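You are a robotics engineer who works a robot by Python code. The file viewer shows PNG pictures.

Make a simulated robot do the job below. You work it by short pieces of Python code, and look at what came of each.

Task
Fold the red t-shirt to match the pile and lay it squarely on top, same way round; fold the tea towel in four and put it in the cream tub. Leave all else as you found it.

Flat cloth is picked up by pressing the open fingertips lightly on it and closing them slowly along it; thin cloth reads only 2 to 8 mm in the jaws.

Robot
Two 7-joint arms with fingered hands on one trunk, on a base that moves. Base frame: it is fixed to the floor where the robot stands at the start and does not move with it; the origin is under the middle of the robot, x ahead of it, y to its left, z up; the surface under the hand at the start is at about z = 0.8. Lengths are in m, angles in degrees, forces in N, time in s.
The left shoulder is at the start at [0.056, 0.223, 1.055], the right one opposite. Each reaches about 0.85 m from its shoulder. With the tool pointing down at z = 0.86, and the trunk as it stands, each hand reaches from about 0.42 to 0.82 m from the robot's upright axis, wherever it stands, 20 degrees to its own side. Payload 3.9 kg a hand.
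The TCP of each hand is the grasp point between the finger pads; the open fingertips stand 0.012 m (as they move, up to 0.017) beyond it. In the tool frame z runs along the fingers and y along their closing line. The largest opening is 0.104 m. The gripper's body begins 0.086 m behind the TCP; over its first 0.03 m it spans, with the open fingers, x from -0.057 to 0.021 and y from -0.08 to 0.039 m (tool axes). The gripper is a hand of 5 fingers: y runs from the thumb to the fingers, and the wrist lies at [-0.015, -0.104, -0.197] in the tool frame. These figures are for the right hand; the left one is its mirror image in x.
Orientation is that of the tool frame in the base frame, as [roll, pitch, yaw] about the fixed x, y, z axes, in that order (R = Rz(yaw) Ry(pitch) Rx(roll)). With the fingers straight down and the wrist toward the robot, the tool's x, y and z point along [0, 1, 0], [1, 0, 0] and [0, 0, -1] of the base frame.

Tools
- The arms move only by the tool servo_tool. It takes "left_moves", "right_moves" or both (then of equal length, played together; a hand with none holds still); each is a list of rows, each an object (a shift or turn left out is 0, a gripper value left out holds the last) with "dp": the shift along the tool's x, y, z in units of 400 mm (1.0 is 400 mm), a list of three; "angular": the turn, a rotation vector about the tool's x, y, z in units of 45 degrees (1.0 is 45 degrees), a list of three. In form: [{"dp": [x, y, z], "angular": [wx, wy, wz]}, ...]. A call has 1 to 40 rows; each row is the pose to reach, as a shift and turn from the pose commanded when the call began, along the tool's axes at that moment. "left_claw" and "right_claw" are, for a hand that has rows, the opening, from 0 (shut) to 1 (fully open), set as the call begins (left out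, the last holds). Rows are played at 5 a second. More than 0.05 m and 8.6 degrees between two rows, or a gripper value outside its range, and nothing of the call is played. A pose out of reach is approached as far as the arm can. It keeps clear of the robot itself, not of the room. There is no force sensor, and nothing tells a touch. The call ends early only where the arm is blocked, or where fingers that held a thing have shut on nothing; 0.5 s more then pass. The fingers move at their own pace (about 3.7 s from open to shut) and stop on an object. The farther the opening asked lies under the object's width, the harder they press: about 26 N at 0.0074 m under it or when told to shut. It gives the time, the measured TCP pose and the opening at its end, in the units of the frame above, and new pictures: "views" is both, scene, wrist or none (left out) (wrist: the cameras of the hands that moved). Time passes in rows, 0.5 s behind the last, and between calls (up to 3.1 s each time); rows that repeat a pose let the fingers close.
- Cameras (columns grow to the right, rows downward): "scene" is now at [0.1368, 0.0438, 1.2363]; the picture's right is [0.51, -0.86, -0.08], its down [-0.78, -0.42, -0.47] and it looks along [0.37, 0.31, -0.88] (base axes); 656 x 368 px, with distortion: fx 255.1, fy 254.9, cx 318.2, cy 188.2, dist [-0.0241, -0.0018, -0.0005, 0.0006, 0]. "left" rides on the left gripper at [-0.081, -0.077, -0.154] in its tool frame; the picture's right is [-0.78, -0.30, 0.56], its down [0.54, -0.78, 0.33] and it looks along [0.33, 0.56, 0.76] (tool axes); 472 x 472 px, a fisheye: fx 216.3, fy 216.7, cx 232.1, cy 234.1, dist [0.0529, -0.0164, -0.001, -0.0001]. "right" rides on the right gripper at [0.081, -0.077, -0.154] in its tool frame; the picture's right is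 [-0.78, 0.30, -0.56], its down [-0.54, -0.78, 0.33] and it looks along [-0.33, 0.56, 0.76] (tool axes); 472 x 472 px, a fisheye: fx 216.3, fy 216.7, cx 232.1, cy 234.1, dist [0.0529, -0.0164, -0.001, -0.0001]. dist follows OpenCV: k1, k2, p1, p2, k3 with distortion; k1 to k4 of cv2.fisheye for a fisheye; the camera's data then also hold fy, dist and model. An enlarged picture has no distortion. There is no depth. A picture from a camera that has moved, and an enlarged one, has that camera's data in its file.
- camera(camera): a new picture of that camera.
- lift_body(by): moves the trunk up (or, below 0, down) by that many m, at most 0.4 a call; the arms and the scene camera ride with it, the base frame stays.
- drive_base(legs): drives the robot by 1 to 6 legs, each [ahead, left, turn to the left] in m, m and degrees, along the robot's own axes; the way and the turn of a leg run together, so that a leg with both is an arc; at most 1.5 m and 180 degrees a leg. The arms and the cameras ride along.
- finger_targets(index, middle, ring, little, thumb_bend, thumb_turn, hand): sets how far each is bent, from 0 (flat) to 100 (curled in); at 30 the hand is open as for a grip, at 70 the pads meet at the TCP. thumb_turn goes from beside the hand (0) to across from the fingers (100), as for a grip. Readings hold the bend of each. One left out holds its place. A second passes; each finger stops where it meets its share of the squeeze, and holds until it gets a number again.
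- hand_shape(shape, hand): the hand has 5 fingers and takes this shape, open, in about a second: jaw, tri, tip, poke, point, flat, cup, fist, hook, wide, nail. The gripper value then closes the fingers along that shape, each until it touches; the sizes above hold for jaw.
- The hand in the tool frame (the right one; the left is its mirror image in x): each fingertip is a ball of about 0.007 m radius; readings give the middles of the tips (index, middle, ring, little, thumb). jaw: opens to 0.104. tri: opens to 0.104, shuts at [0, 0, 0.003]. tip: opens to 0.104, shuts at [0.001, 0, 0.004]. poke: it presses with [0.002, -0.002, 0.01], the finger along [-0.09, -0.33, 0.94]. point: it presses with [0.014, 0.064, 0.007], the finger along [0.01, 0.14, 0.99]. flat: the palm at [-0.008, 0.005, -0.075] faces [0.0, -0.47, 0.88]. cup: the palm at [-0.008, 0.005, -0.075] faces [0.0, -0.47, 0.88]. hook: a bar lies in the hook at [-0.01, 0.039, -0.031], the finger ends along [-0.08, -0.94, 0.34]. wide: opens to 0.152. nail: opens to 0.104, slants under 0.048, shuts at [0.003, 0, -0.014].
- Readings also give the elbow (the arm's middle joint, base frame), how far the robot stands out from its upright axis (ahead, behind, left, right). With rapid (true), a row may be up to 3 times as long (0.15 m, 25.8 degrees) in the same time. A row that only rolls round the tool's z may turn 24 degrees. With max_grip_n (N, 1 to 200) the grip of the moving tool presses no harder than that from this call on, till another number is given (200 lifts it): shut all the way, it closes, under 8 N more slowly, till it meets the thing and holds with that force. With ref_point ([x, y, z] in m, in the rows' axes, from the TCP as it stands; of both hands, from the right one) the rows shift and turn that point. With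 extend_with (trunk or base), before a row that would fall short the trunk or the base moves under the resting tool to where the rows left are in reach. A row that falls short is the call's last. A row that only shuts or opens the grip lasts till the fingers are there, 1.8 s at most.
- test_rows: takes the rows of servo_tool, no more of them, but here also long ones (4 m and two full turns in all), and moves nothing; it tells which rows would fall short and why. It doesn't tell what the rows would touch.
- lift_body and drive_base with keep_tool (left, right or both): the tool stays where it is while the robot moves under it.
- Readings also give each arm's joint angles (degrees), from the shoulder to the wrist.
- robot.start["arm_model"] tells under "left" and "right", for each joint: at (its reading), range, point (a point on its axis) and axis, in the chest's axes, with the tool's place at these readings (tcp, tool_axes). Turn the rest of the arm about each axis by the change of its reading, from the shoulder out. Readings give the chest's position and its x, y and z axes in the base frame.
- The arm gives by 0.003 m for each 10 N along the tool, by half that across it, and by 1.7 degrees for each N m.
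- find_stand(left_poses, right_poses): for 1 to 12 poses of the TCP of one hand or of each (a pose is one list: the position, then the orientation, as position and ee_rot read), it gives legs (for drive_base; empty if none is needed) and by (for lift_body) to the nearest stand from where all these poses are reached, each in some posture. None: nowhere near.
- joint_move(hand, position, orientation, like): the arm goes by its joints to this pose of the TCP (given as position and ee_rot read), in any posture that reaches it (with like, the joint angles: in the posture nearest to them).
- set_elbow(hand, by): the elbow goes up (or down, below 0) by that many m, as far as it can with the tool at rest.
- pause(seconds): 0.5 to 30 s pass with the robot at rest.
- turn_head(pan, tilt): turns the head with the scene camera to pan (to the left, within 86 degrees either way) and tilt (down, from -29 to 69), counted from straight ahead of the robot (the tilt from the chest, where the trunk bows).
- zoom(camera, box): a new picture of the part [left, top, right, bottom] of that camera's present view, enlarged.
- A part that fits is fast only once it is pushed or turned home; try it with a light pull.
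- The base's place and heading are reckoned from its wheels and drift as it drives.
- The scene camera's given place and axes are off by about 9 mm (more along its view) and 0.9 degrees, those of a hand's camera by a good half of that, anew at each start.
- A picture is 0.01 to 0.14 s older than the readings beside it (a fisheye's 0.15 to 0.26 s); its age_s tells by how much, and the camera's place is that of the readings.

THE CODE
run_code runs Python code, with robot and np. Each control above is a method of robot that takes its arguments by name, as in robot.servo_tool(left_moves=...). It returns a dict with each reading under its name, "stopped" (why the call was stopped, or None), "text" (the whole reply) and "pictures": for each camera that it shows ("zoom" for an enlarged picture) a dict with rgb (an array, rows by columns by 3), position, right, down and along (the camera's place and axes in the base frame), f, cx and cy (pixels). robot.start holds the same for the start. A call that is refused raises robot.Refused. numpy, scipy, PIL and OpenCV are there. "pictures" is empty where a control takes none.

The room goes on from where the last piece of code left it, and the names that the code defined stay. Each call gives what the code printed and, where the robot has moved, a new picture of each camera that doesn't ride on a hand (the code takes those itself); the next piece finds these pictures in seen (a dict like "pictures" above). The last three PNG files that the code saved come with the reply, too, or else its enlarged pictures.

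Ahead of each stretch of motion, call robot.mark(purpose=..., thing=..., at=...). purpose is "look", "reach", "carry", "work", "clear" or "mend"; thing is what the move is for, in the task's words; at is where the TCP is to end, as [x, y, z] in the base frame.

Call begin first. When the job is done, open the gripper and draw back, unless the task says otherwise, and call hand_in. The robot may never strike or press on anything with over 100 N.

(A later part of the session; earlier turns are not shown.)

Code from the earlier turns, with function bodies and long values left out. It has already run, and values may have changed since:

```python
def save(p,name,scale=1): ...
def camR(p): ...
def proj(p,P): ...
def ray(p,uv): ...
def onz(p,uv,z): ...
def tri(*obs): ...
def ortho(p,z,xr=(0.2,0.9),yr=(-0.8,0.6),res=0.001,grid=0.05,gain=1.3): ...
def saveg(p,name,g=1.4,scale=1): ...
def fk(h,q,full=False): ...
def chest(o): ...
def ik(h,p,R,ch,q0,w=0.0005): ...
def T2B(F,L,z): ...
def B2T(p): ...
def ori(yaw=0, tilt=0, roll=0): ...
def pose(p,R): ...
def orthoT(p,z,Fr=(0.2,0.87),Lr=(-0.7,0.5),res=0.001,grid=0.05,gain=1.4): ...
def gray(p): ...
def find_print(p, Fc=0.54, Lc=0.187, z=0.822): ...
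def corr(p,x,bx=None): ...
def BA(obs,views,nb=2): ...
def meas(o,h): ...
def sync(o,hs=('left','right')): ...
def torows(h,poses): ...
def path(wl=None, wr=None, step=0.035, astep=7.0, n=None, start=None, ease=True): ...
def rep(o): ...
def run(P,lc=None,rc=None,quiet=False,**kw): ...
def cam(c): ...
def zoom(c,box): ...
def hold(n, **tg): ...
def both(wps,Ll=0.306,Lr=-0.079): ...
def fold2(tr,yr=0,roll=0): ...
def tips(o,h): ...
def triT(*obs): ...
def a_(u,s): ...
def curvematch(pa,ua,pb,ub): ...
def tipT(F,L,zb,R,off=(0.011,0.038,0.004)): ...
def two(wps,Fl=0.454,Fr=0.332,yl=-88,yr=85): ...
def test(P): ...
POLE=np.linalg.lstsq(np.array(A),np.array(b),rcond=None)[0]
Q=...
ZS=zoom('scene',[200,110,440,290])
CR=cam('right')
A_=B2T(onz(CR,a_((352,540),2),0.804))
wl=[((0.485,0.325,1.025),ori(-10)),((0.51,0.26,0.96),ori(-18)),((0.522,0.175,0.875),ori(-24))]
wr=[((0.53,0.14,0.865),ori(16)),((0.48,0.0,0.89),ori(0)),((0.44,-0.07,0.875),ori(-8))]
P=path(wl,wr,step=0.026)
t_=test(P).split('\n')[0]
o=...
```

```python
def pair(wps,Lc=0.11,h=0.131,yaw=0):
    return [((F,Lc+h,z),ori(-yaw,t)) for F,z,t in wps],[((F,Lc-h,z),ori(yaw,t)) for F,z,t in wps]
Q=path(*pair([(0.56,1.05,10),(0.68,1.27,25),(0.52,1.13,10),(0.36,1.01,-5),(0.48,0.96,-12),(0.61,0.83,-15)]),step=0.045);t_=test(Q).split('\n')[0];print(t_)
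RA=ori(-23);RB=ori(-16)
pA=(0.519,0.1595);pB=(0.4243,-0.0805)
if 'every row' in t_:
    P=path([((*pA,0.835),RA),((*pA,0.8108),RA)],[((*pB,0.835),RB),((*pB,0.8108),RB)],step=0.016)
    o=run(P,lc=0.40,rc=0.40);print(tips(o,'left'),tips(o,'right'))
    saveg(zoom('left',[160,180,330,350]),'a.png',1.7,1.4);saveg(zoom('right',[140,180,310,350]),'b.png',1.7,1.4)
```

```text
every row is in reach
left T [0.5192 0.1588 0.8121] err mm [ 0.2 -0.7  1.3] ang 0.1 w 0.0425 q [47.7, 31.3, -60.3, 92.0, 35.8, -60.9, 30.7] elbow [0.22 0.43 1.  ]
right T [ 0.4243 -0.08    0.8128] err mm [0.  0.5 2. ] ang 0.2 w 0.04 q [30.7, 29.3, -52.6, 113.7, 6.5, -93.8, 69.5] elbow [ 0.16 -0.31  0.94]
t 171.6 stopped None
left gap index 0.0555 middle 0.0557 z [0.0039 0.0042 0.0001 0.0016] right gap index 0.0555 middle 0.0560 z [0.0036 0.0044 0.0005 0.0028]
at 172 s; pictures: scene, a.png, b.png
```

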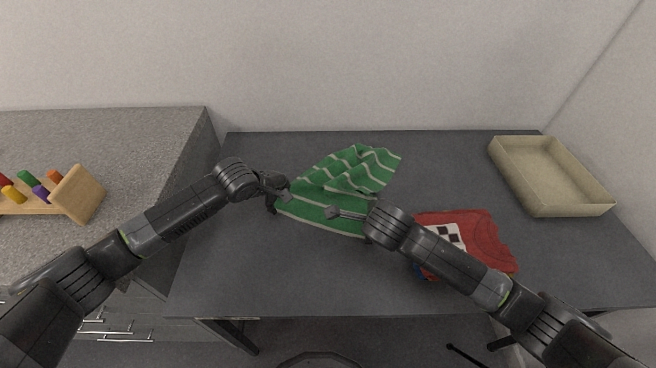

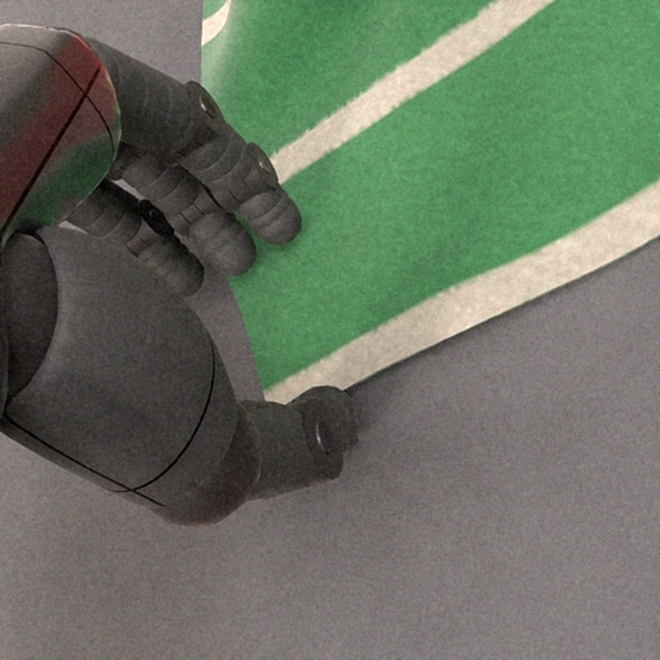

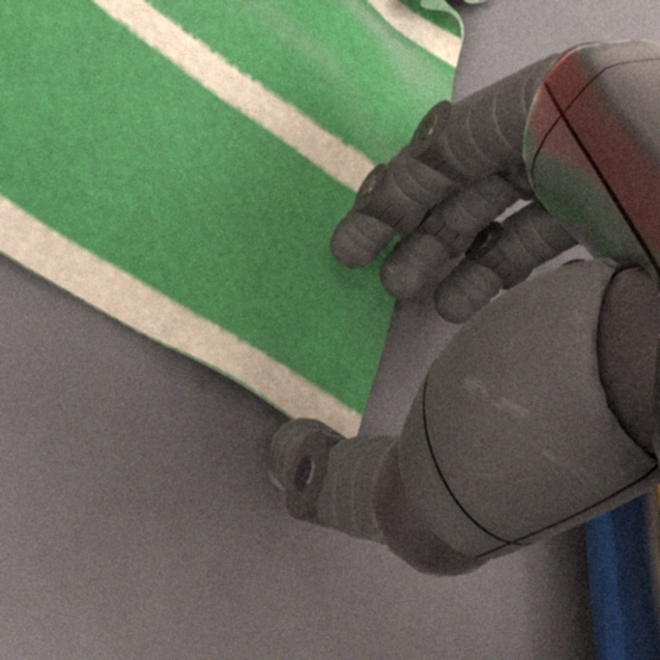

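```python
P={'left':[(T2B(*pA,0.8098),ori(-23,2))]*9,'right':[(T2B(*pB,0.8104),ori(-16,1.5))]*9}
o=run(P,lc=0,rc=0);print(tips(o,'left'),tips(o,'right'))
saveg(zoom('left',[160,180,330,350]),'a.png',1.7,1.4);saveg(zoom('right',[140,180,310,350]),'b.png',1.7,1.4)
```

```text
left T [0.5188 0.1581 0.8132] err mm [-0.2 -1.4  3.4] ang 0.2 w 0.0 q [46.6, 31.9, -60.0, 93.1, 34.2, -59.3, 31.6] elbow [0.21 0.44 1.  ]
right T [ 0.4233 -0.0789  0.8132] err mm [-1.   1.6  2.8] ang 0.2 w 0.0 q [30.2, 29.4, -53.3, 114.3, 4.4, -93.5, 70.1] elbow [ 0.16 -0.31  0.94]
t 173.8 stopped None
left gap index 0.0163 middle 0.0144 z [ 0.0041  0.0044 -0.0003  0.0039] right gap index 0.0119 middle 0.0107 z [0.0042 0.004  0.0015 0.0031]
at 174 s; pictures: scene, a.png, b.png
```

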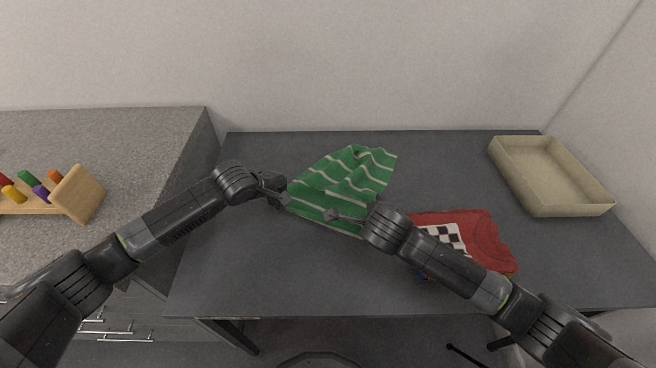

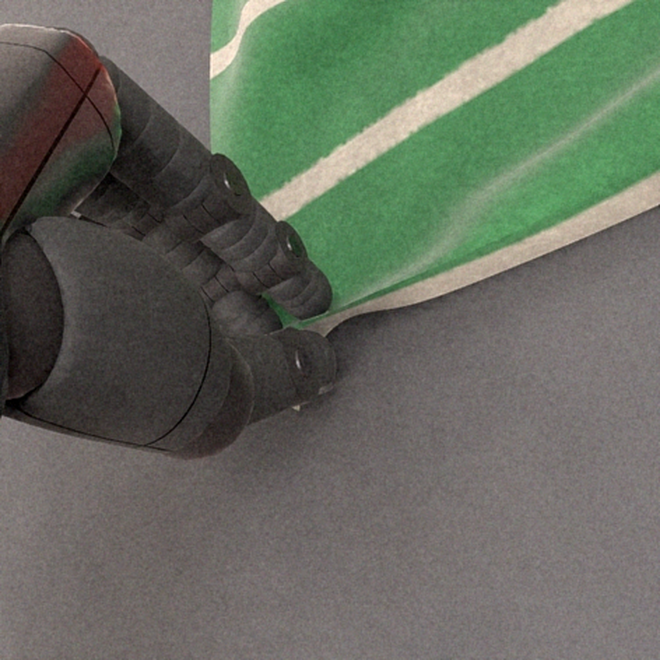

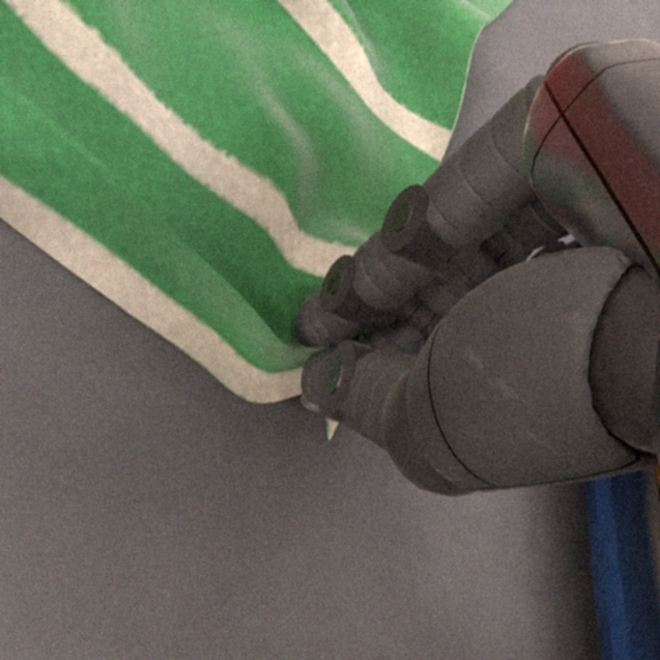

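```python
robot.mark(purpose="work",thing="tea towel: hang it out and fold it in half",at=list(T2B(0.61,-0.02,0.83)))
wl=[((0.517,0.166,0.85),ori(-20,2)),((0.50,0.215,0.93),ori(-6,4))]
wr=[((0.429,-0.077,0.85),ori(-14,2)),((0.475,-0.043,0.93),ori(-4,4))]
P=path(wl,wr,step=0.02);t_=test(P).split('\n')[0];print(t_,[round(float(np.linalg.norm(a[0]-b[0])),3) for a,b in zip(P['left'],P['right'])])
if 'every row' in t_:
    o=run(P);print(tips(o,'left'),tips(o,'right'))
    saveg(cam('left'),'a.png',1.5,1.5);saveg(cam('right'),'b.png',1.5,1.5);saveg(zoom('scene',[200,90,440,270]),'c.png',1.4,2)
```

```text
every row is in reach [0.258, 0.258, 0.258, 0.258, 0.258, 0.258, 0.257, 0.258, 0.259, 0.259]
left T [0.5005 0.2135 0.9299] err mm [ 0.5 -1.5 -0.1] ang 0.2 w 0.0 q [51.2, 39.7, -52.4, 111.7, 32.8, -81.2, 49.1] elbow [0.21 0.48 1.03]
right T [ 0.4749 -0.0425  0.9301] err mm [-0.1  0.5  0.1] ang 0.1 w 0.0 q [45.8, 24.3, -49.2, 114.1, 16.9, -99.1, 56.3] elbow [ 0.23 -0.29  0.99]
t 177.7 stopped None
left gap index 0.0125 middle 0.0105 z [ 0.0041  0.0049 -0.0003  0.0031] right gap index 0.0113 middle 0.0101 z [0.0042 0.004  0.0015 0.0034]
at 179 s; pictures: scene, a.png, b.png, c.png
```

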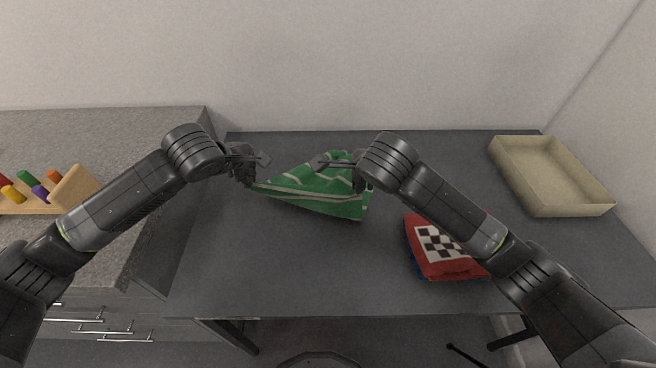

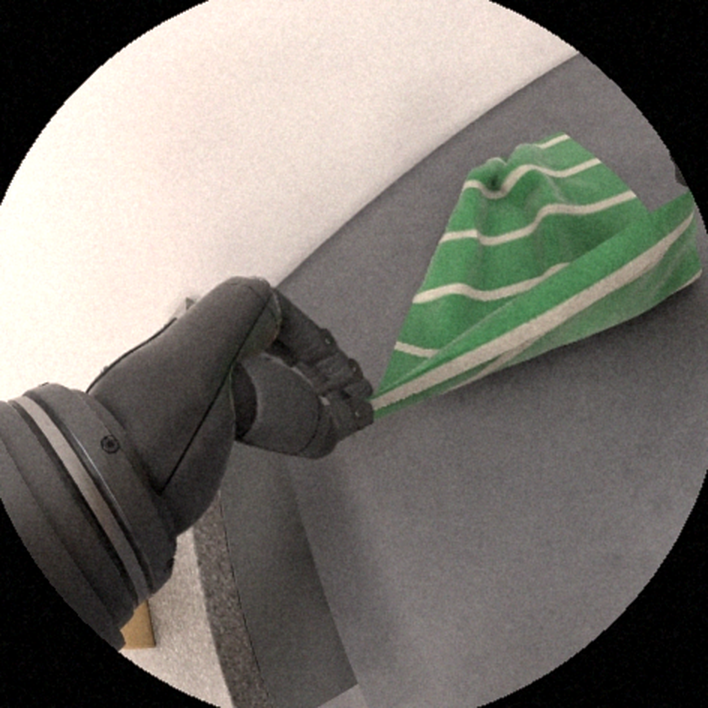

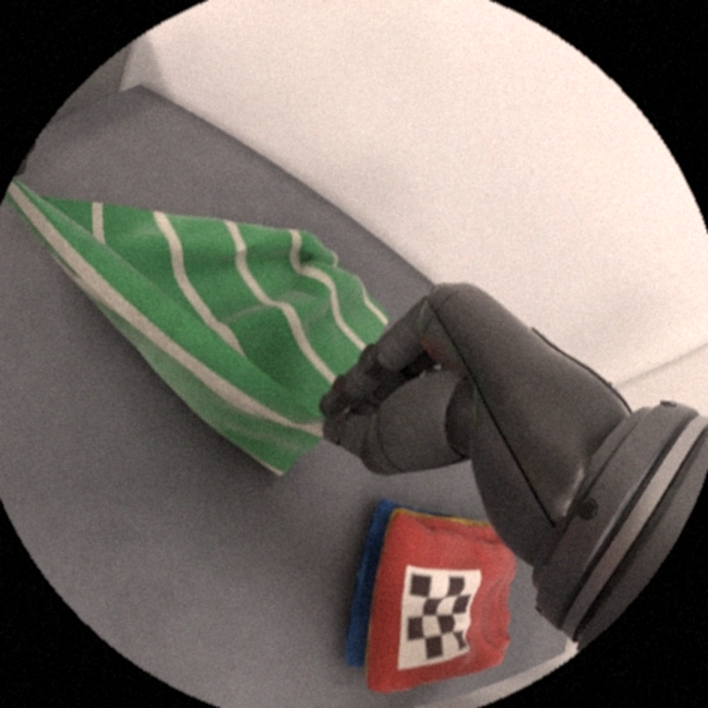

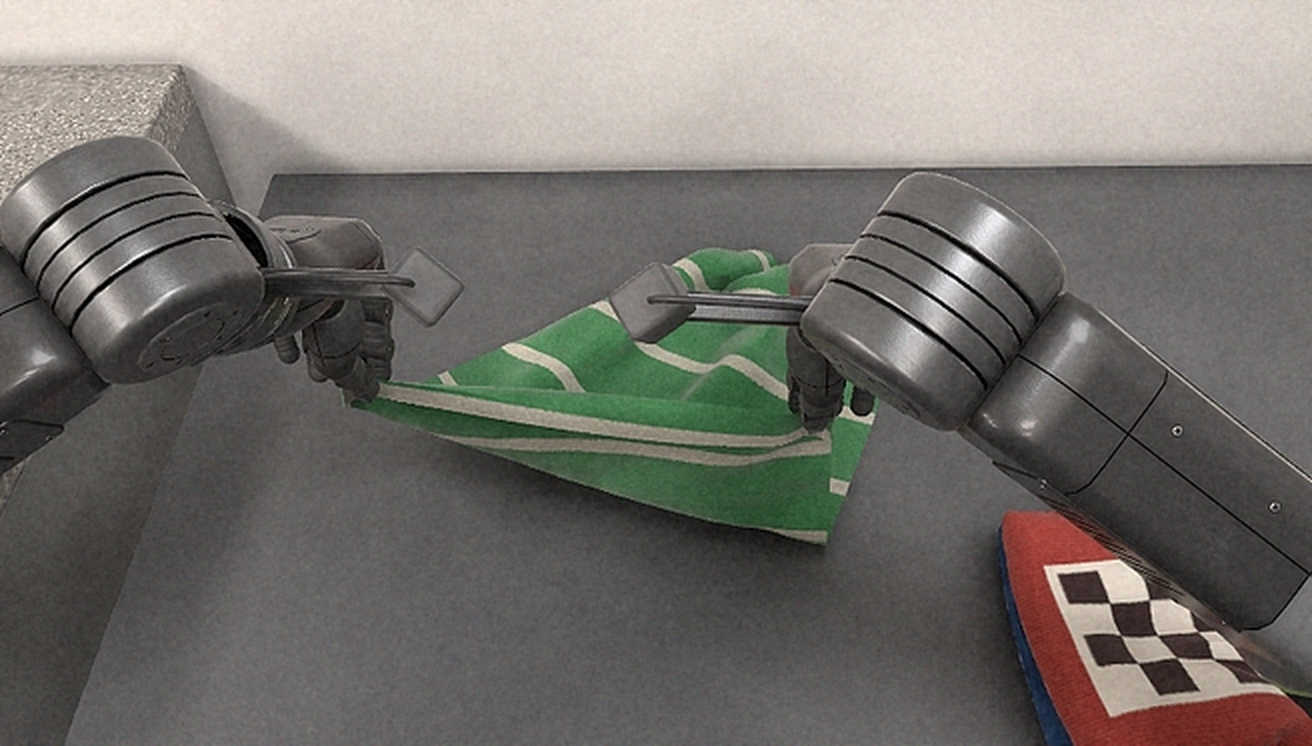

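```python
P=path(*pair([(0.55,1.08,12),(0.64,1.24,23),(0.68,1.275,25)],h=0.130),step=0.028);t_=test(P).split('\n')[0];print(t_)
if 'every row' in t_:
    o=run(P);print(tips(o,'left'),tips(o,'right'))
    saveg(cam('left'),'a.png',1.3,1.5);saveg(cam('right'),'b.png',1.3,1.5);saveg(zoom('scene',[170,0,440,220]),'c.png',1.3,2)
```

```text
every row is in reach
left T [0.6807 0.2396 1.2744] err mm [ 0.7 -0.4 -0.6] ang 0.4 w 0.0 q [92.6, 22.2, -45.4, 69.5, 36.0, -79.3, 29.9] elbow [0.31 0.39 1.21]
right T [ 0.6804 -0.0194  1.2754] err mm [0.4 0.6 0.4] ang 0.4 w 0.0 q [93.3, 7.6, -44.2, 63.7, 26.0, -82.2, 34.4] elbow [ 0.33 -0.2   1.22]
t 185.9 stopped None
left gap index 0.0125 middle 0.0105 z [ 0.0041  0.0049 -0.0003  0.0031] right gap index 0.0108 middle 0.0101 z [0.0032 0.004  0.0015 0.0034]
at 187 s; pictures: scene, a.png, b.png, c.png
```

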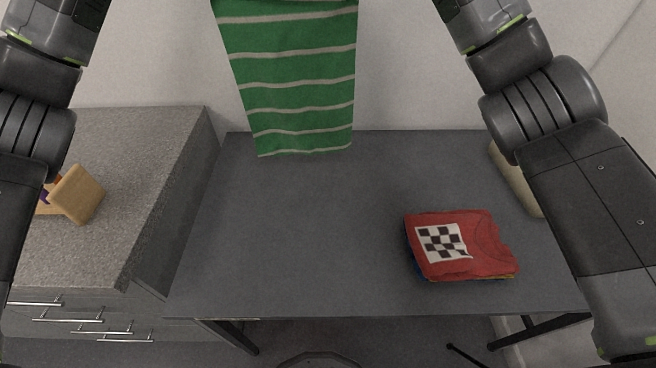

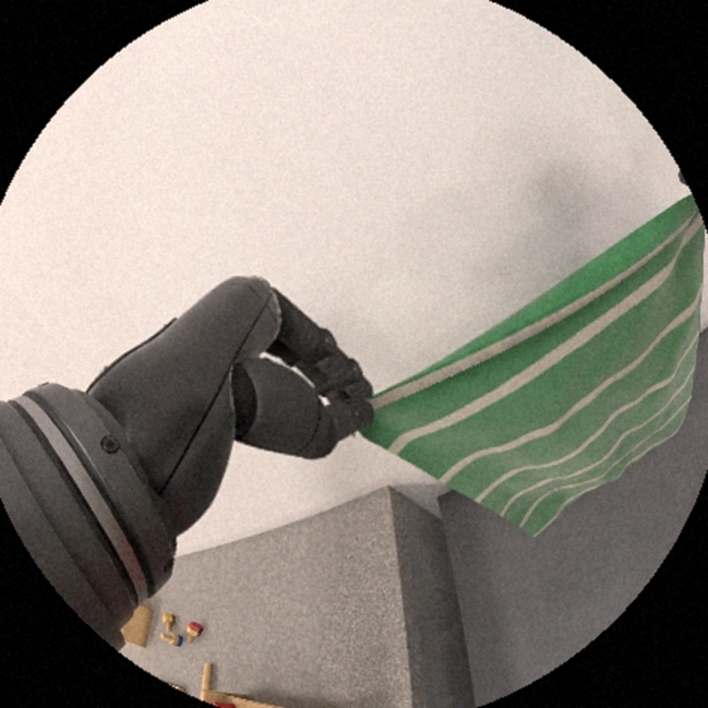

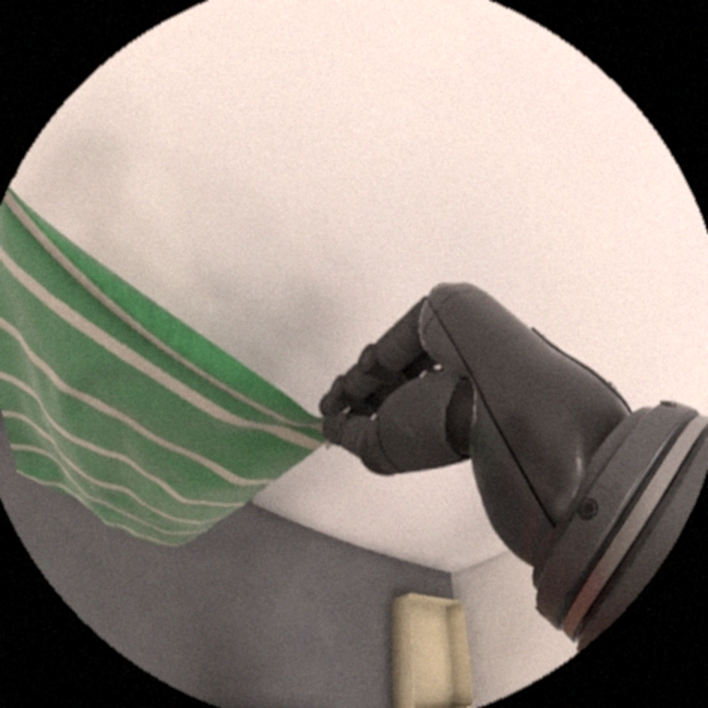

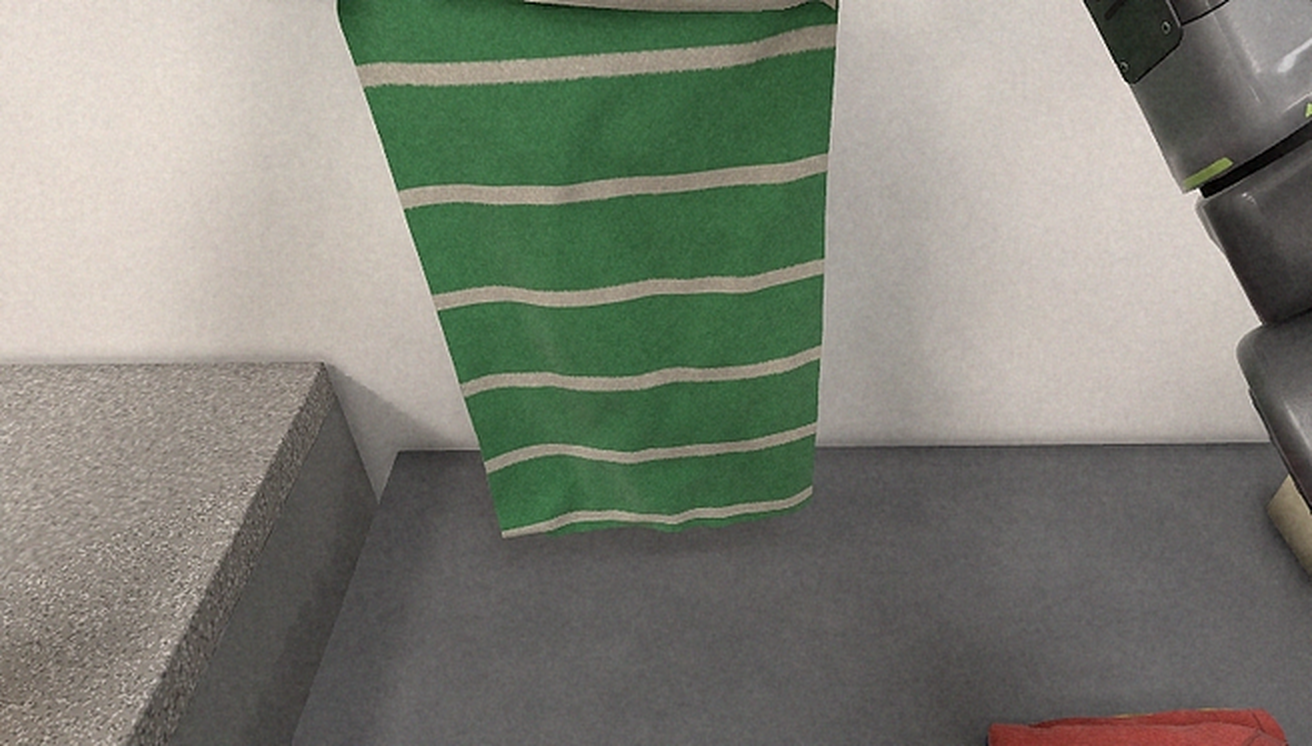

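```python
ZS=zoom('scene',[170,0,440,220]);CL=cam('left');CR=cam('right')
b1=triT((ZS,a_((503,538),2)),(CL,a_((537,537),1.5)),(CR,a_((17,472),1.5)));b2=triT((ZS,a_((812,492),2)),(CR,a_((182,545),1.5)));print(b1,b2)
zt=1.275-(b1[0][2]-0.803);print('touch at hand z',zt)
zt=float(np.clip(zt,1.2,1.25))
P=path(*pair([(0.665,zt+0.005,22),(0.60,zt-0.04,16),(0.48,zt-0.135,5),(0.36,zt-0.225,-5)],h=0.130),step=0.022);t_=test(P).split('\n')[0];print(t_)
if 'every row' in t_:
    o=run(P);print(tips(o,'left'),tips(o,'right'),'elbow-pole',np.linalg.norm(B2T(o['right_elbow'])[:2]-POLE))
    saveg(cam('left'),'a.png',1.4,1.8);saveg(cam('right'),'b.png',1.4,1.8)
    orthoT(zoom('scene',[190,120,430,310]),0.804,Fr=(0.28,0.75),Lr=(-0.15,0.35),res=0.0005).save('c.png')
```

```text
(array([0.69 , 0.231, 0.839]), array([0.0051, 0.0161, 0.0115])) (array([ 0.71 , -0.048,  0.865]), array([0.0111, 0.0111]))
touch at hand z 1.2389999999999999
every row is in reach
left T [0.3603 0.2391 1.0134] err mm [ 0.3 -0.9 -0.6] ang 0.3 w 0.0 q [65.2, 52.3, -53.9, 136.9, 57.2, -102.4, 69.8] elbow [0.2  0.53 1.11]
right T [ 0.359  -0.0198  1.0139] err mm [-1.   0.2 -0.1] ang 0.2 w 0.0 q [86.2, 33.8, -78.5, 130.8, 59.8, -101.4, 90.6] elbow [ 0.29 -0.33  1.17]
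t 195.4 stopped None
left gap index 0.0120 middle 0.0100 z [ 0.0041  0.0049 -0.0003  0.0035] right gap index 0.0106 middle 0.0086 z [0.0047 0.004  0.0015 0.0037] elbow-pole 0.3555668012243129
at 197 s; pictures: scene, a.png, b.png, c.png
```

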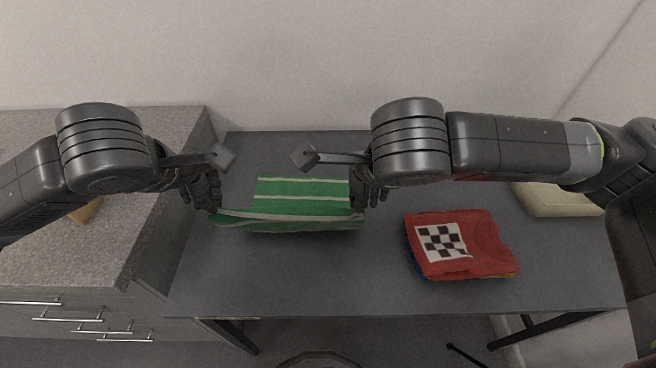

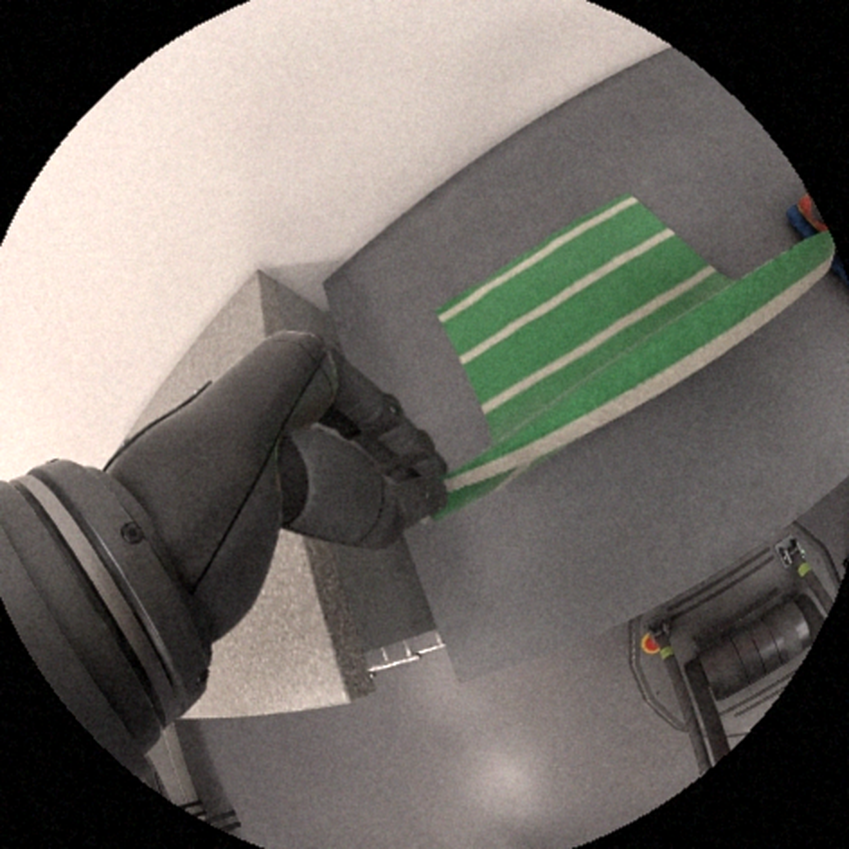

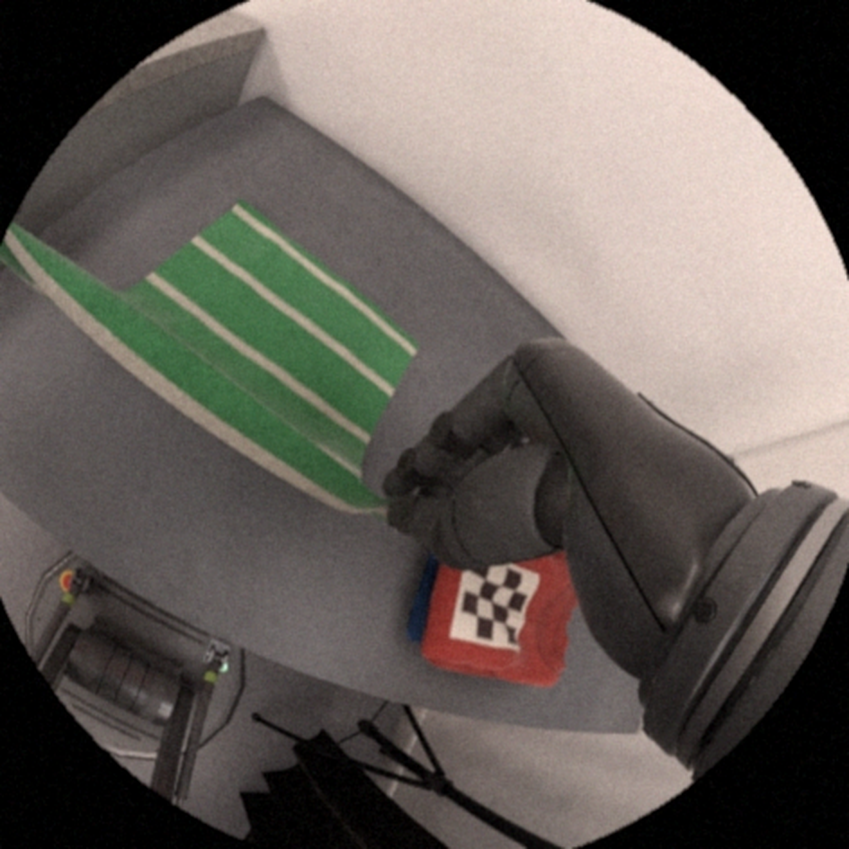

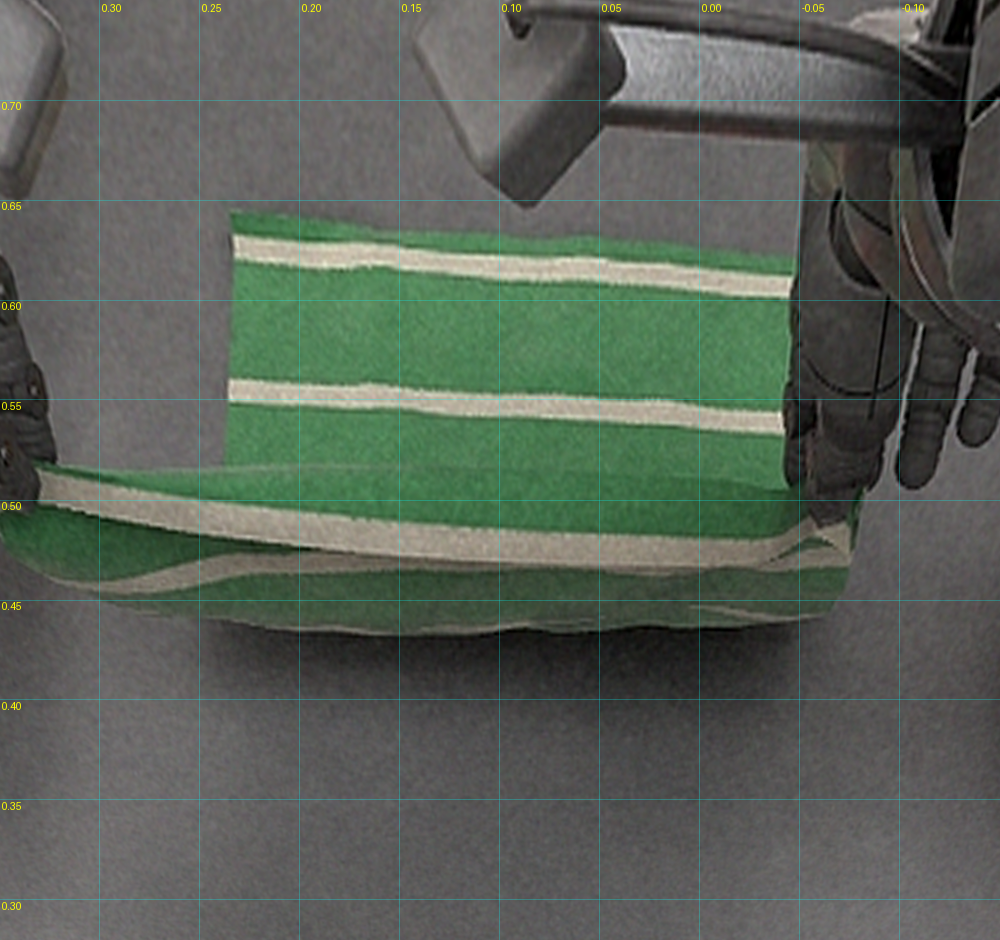

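```python
Y=-4.5
wl=[((0.413,0.233,0.985),ori(Y,-8)),((0.49,0.227,0.945),ori(Y,-12)),((0.56,0.222,0.88),ori(Y,-15)),((0.607,0.218,0.822),ori(Y,-15))]
wr=[((0.393,-0.026,0.985),ori(Y,-8)),((0.47,-0.032,0.945),ori(Y,-12)),((0.54,-0.037,0.88),ori(Y,-15)),((0.585,-0.041,0.822),ori(Y,-15))]
P=path(wl,wr,step=0.02);t_=test(P).split('\n')[0];print(t_)
if 'every row' in t_:
    o=run(P);print(tips(o,'left'),tips(o,'right'))
    saveg(cam('left'),'a.png',1.4,1.8);saveg(cam('right'),'b.png',1.4,1.8)
    orthoT(zoom('scene',[220,140,400,270]),0.805,Fr=(0.35,0.72),Lr=(-0.15,0.35),res=0.0005).save('c.png')
```

```text
every row is in reach
left T [0.608  0.2168 0.822 ] err mm [ 1.  -1.2  0. ] ang 0.2 w 0.0 q [64.7, 20.3, -64.2, 56.4, 50.3, -68.6, 28.1] elbow [0.29 0.37 1.06]
right T [ 0.585  -0.0407  0.8225] err mm [0.  0.3 0.5] ang 0.3 w 0.0 q [72.6, 17.8, -84.5, 62.3, 56.2, -67.3, 53.9] elbow [ 0.31 -0.25  1.09]
t 204.5 stopped None
left gap index 0.0123 middle 0.0097 z [ 0.0043  0.0049 -0.0003  0.0016] right gap index 0.0106 middle 0.0086 z [0.0047 0.004  0.0015 0.0037]
at 205 s; pictures: scene, a.png, b.png, c.png
```

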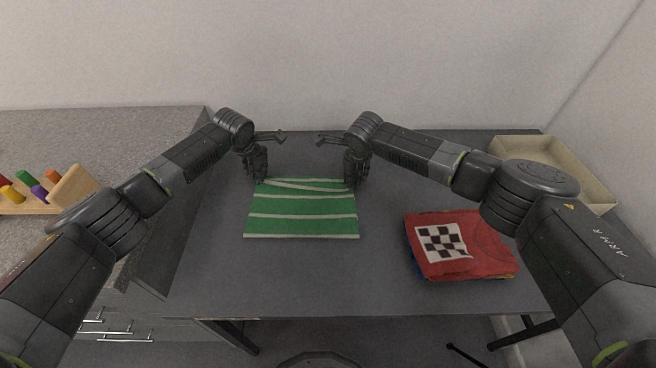

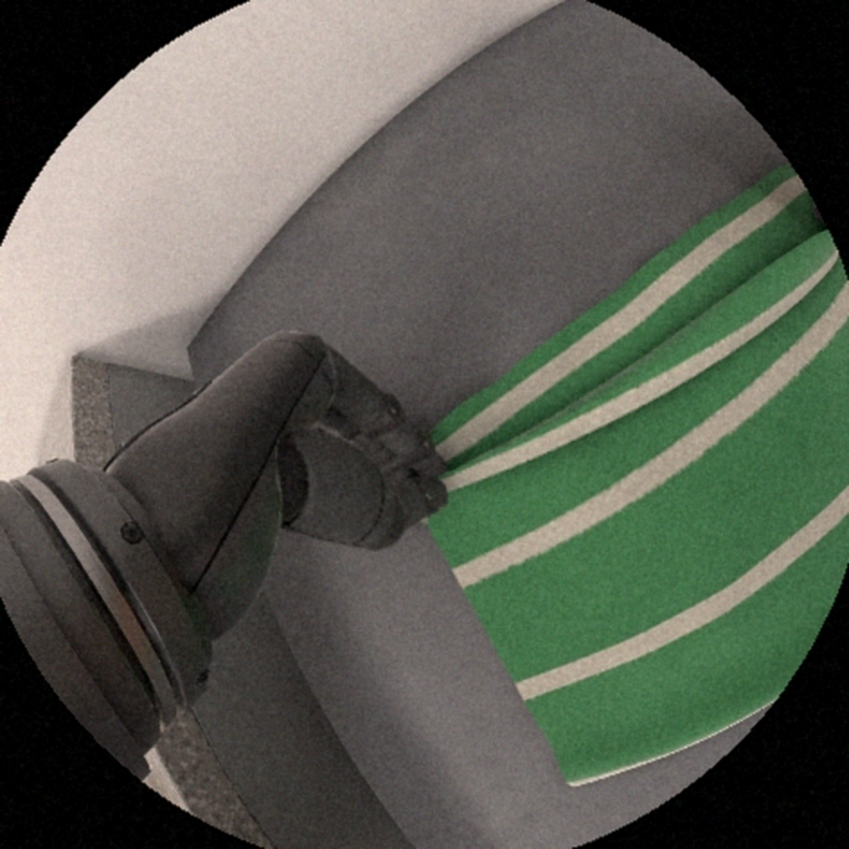

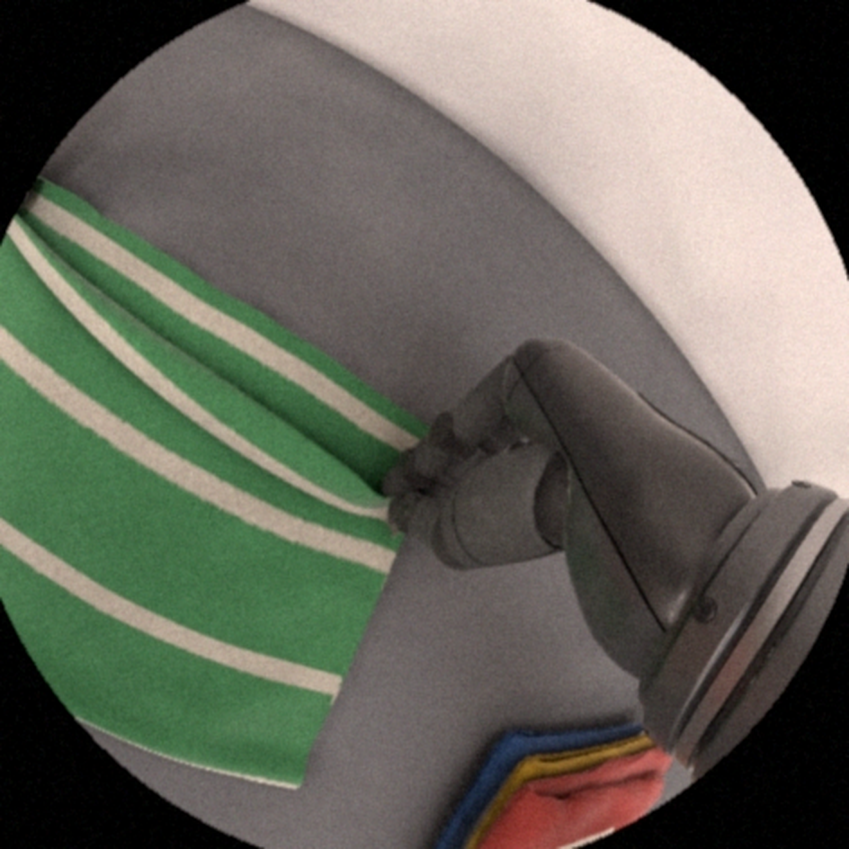

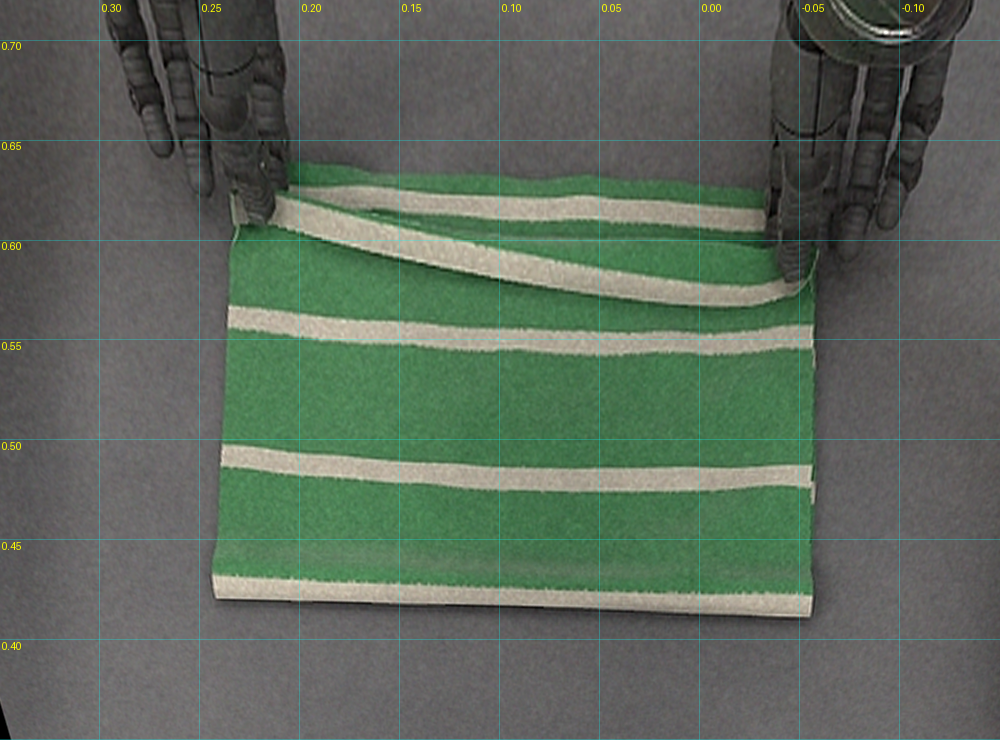

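```python
robot.mark(purpose="clear",thing="tea towel",at=list(T2B(0.66,-0.045,0.86)))
P=path([((0.607,0.218,0.826),ori(Y,5))],[((0.585,-0.041,0.826),ori(Y,5))],n=7,ease=False)
o=run(P,lc=0.4,rc=0.4)
saveg(zoom('left',[200,150,420,370]),'a.png',1.5,1.8);saveg(zoom('right',[50,150,270,370]),'b.png',1.5,1.8)
orthoT(zoom('scene',[220,140,400,270]),0.805,Fr=(0.35,0.72),Lr=(-0.15,0.35),res=0.0005).save('c.png')
```

```text
left T [0.6077 0.2165 0.8254] err mm [ 0.7 -1.5 -0.6] ang 0.1 w 0.0407 q [56.3, 30.1, -65.3, 77.8, 30.7, -56.3, 46.2] elbow [0.25 0.43 1.03]
right T [ 0.5845 -0.0399  0.8263] err mm [-0.5  1.1  0.3] ang 0.2 w 0.0421 q [69.4, 24.8, -89.3, 81.2, 29.5, -63.1, 76.9] elbow [ 0.29 -0.29  1.08]
t 206.9 stopped None
at 207 s; pictures: scene, a.png, b.png, c.png
```

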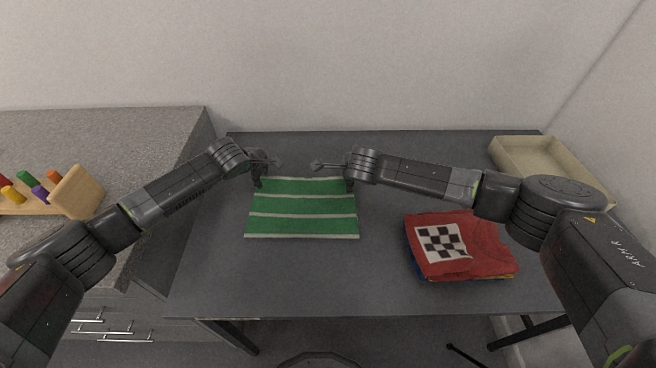

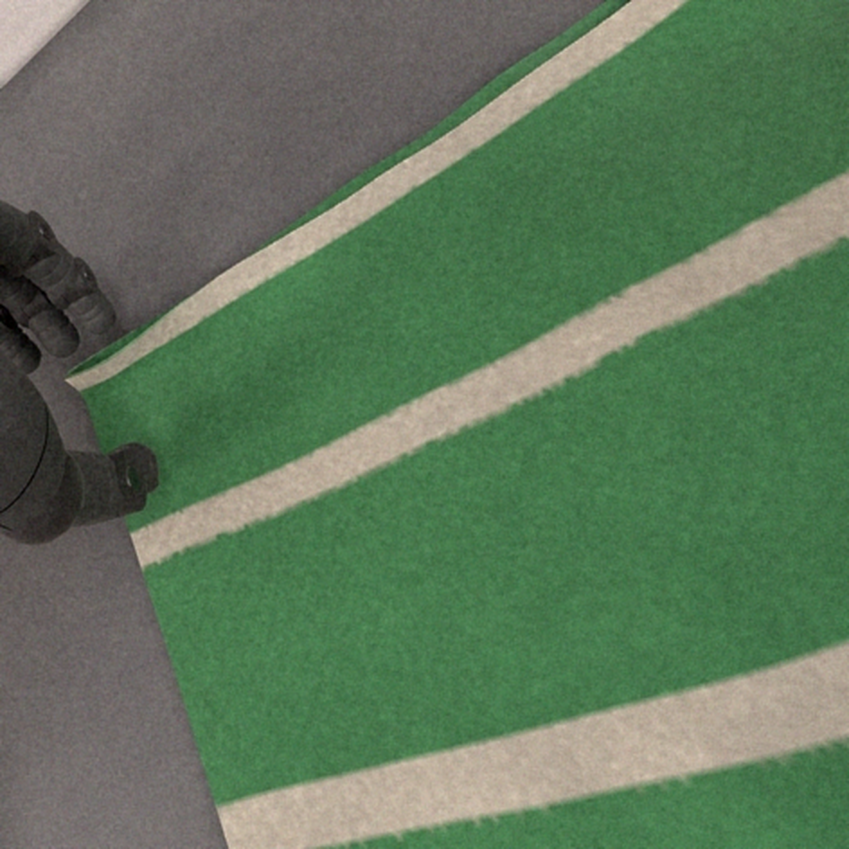

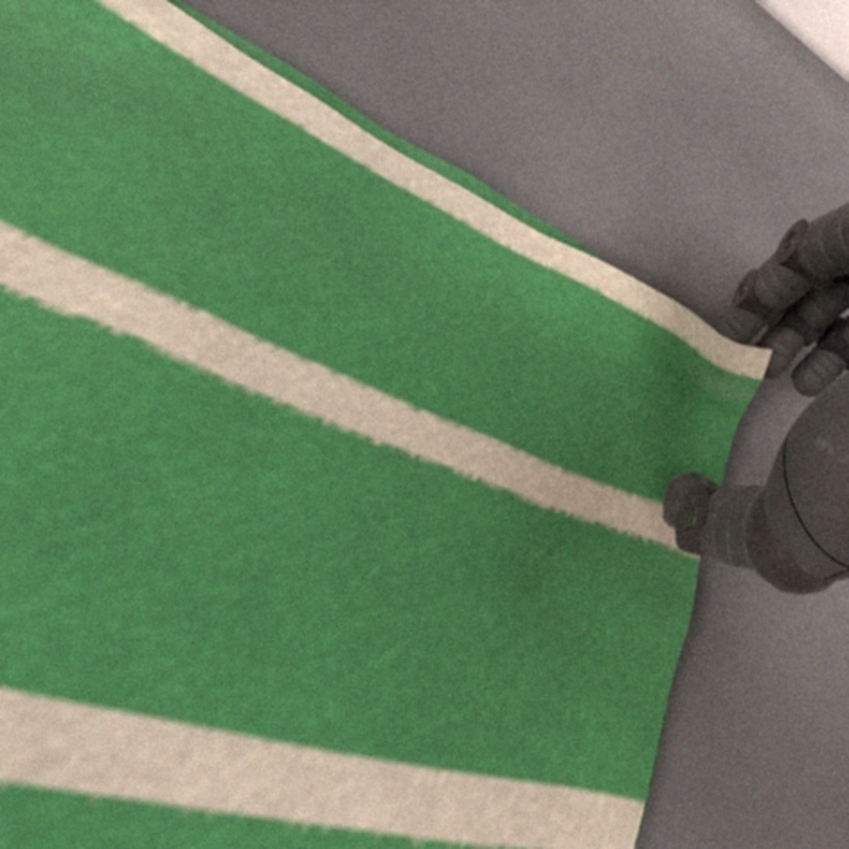

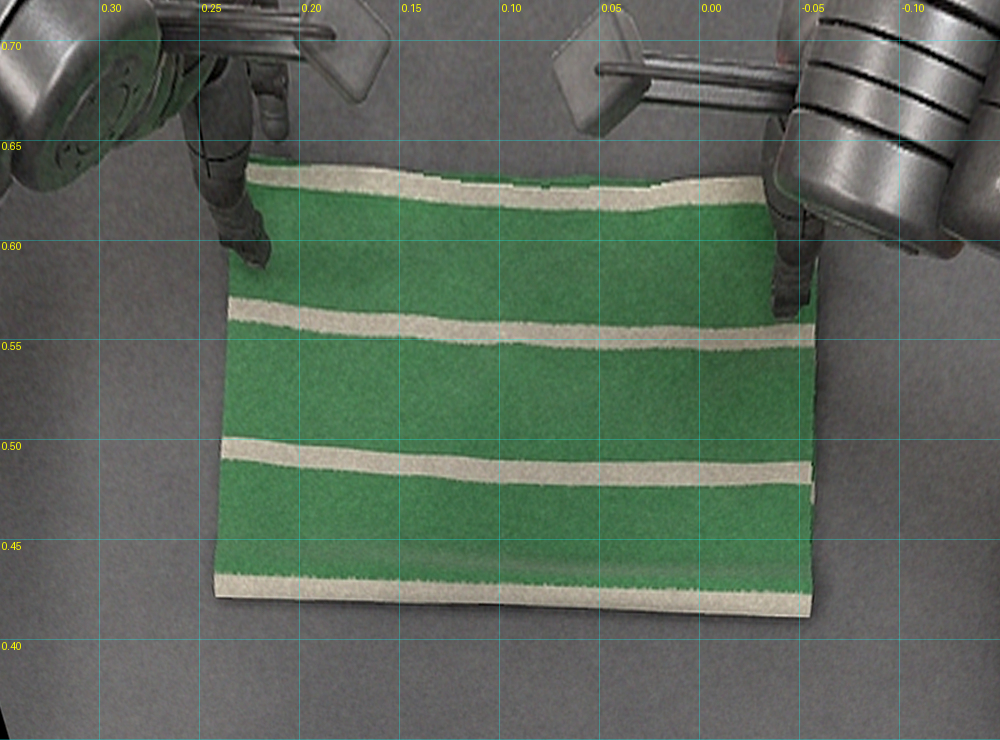

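```python
robot.mark(purpose="reach",thing="tea towel: left corners",at=list(T2B(0.617,0.215,0.811)))
wl=[((0.612,0.22,0.865),ori(-10,3)),((0.56,0.26,0.90),ori(-55,0)),((0.537,0.265,0.885),ori(-84))]
wr=[((0.595,-0.041,0.865),ori(0,3)),((0.44,0.07,0.90),ori(45,0)),((0.36,0.268,0.885),ori(84))]
P=path(wl,wr,step=0.035);t_=test(P).split('\n')[0];print(t_)
if 'every row' in t_:
    o=run(P,lc=0.44,rc=0.44)
    if not o['stopped']:
        o=robot.drive_base(legs=[[0.08,-0.05,0]]);sync(o);rep(o);print(o['robot x, y, heading'],o['stands out'])
    orthoT(cam('scene'),0.805,Fr=(0.3,0.85),Lr=(-0.85,0.35),res=0.001).save('a.png')
    orthoT(cam('left'),0.805,Fr=(0.35,0.72),Lr=(-0.15,0.35),res=0.0005).save('b.png')
    orthoT(cam('right'),0.805,Fr=(0.35,0.72),Lr=(-0.15,0.35),res=0.0005).save('c.png')
```

```text
every row is in reach
left T [0.5376 0.2638 0.8846] err mm [ 0.6 -1.2 -0.4] ang 0.4 w 0.0439 q [64.4, 37.0, -59.5, 64.5, 98.9, -75.7, -66.5] elbow [0.25 0.46 1.08]
right T [0.3596 0.2682 0.886 ] err mm [-0.4  0.2  1. ] ang 0.2 w 0.045 q [76.8, -1.7, -92.9, 83.2, 74.4, -48.9, 2.4] elbow [ 0.32 -0.14  1.11]
t 211.6 stopped None
left T [0.6176 0.2163 0.8848] err mm [0. 0. 0.] ang 0.0 w 0.0439 q [64.5, 37.1, -59.6, 64.7, 98.7, -75.7, -66.4] elbow [0.33 0.41 1.08]
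right T [0.4391 0.2202 0.886 ] err mm [0. 0. 0.] ang 0.0 w 0.045 q [76.8, -1.8, -92.9, 83.2, 74.3, -48.9, 2.6] elbow [ 0.4  -0.19  1.11]
t 213.4 stopped None
[0.0659, 0.0138, 9.5] [0.62, 0.36, 0.48, 0.28]
at 213 s; pictures: scene, a.png, b.png, c.png
```

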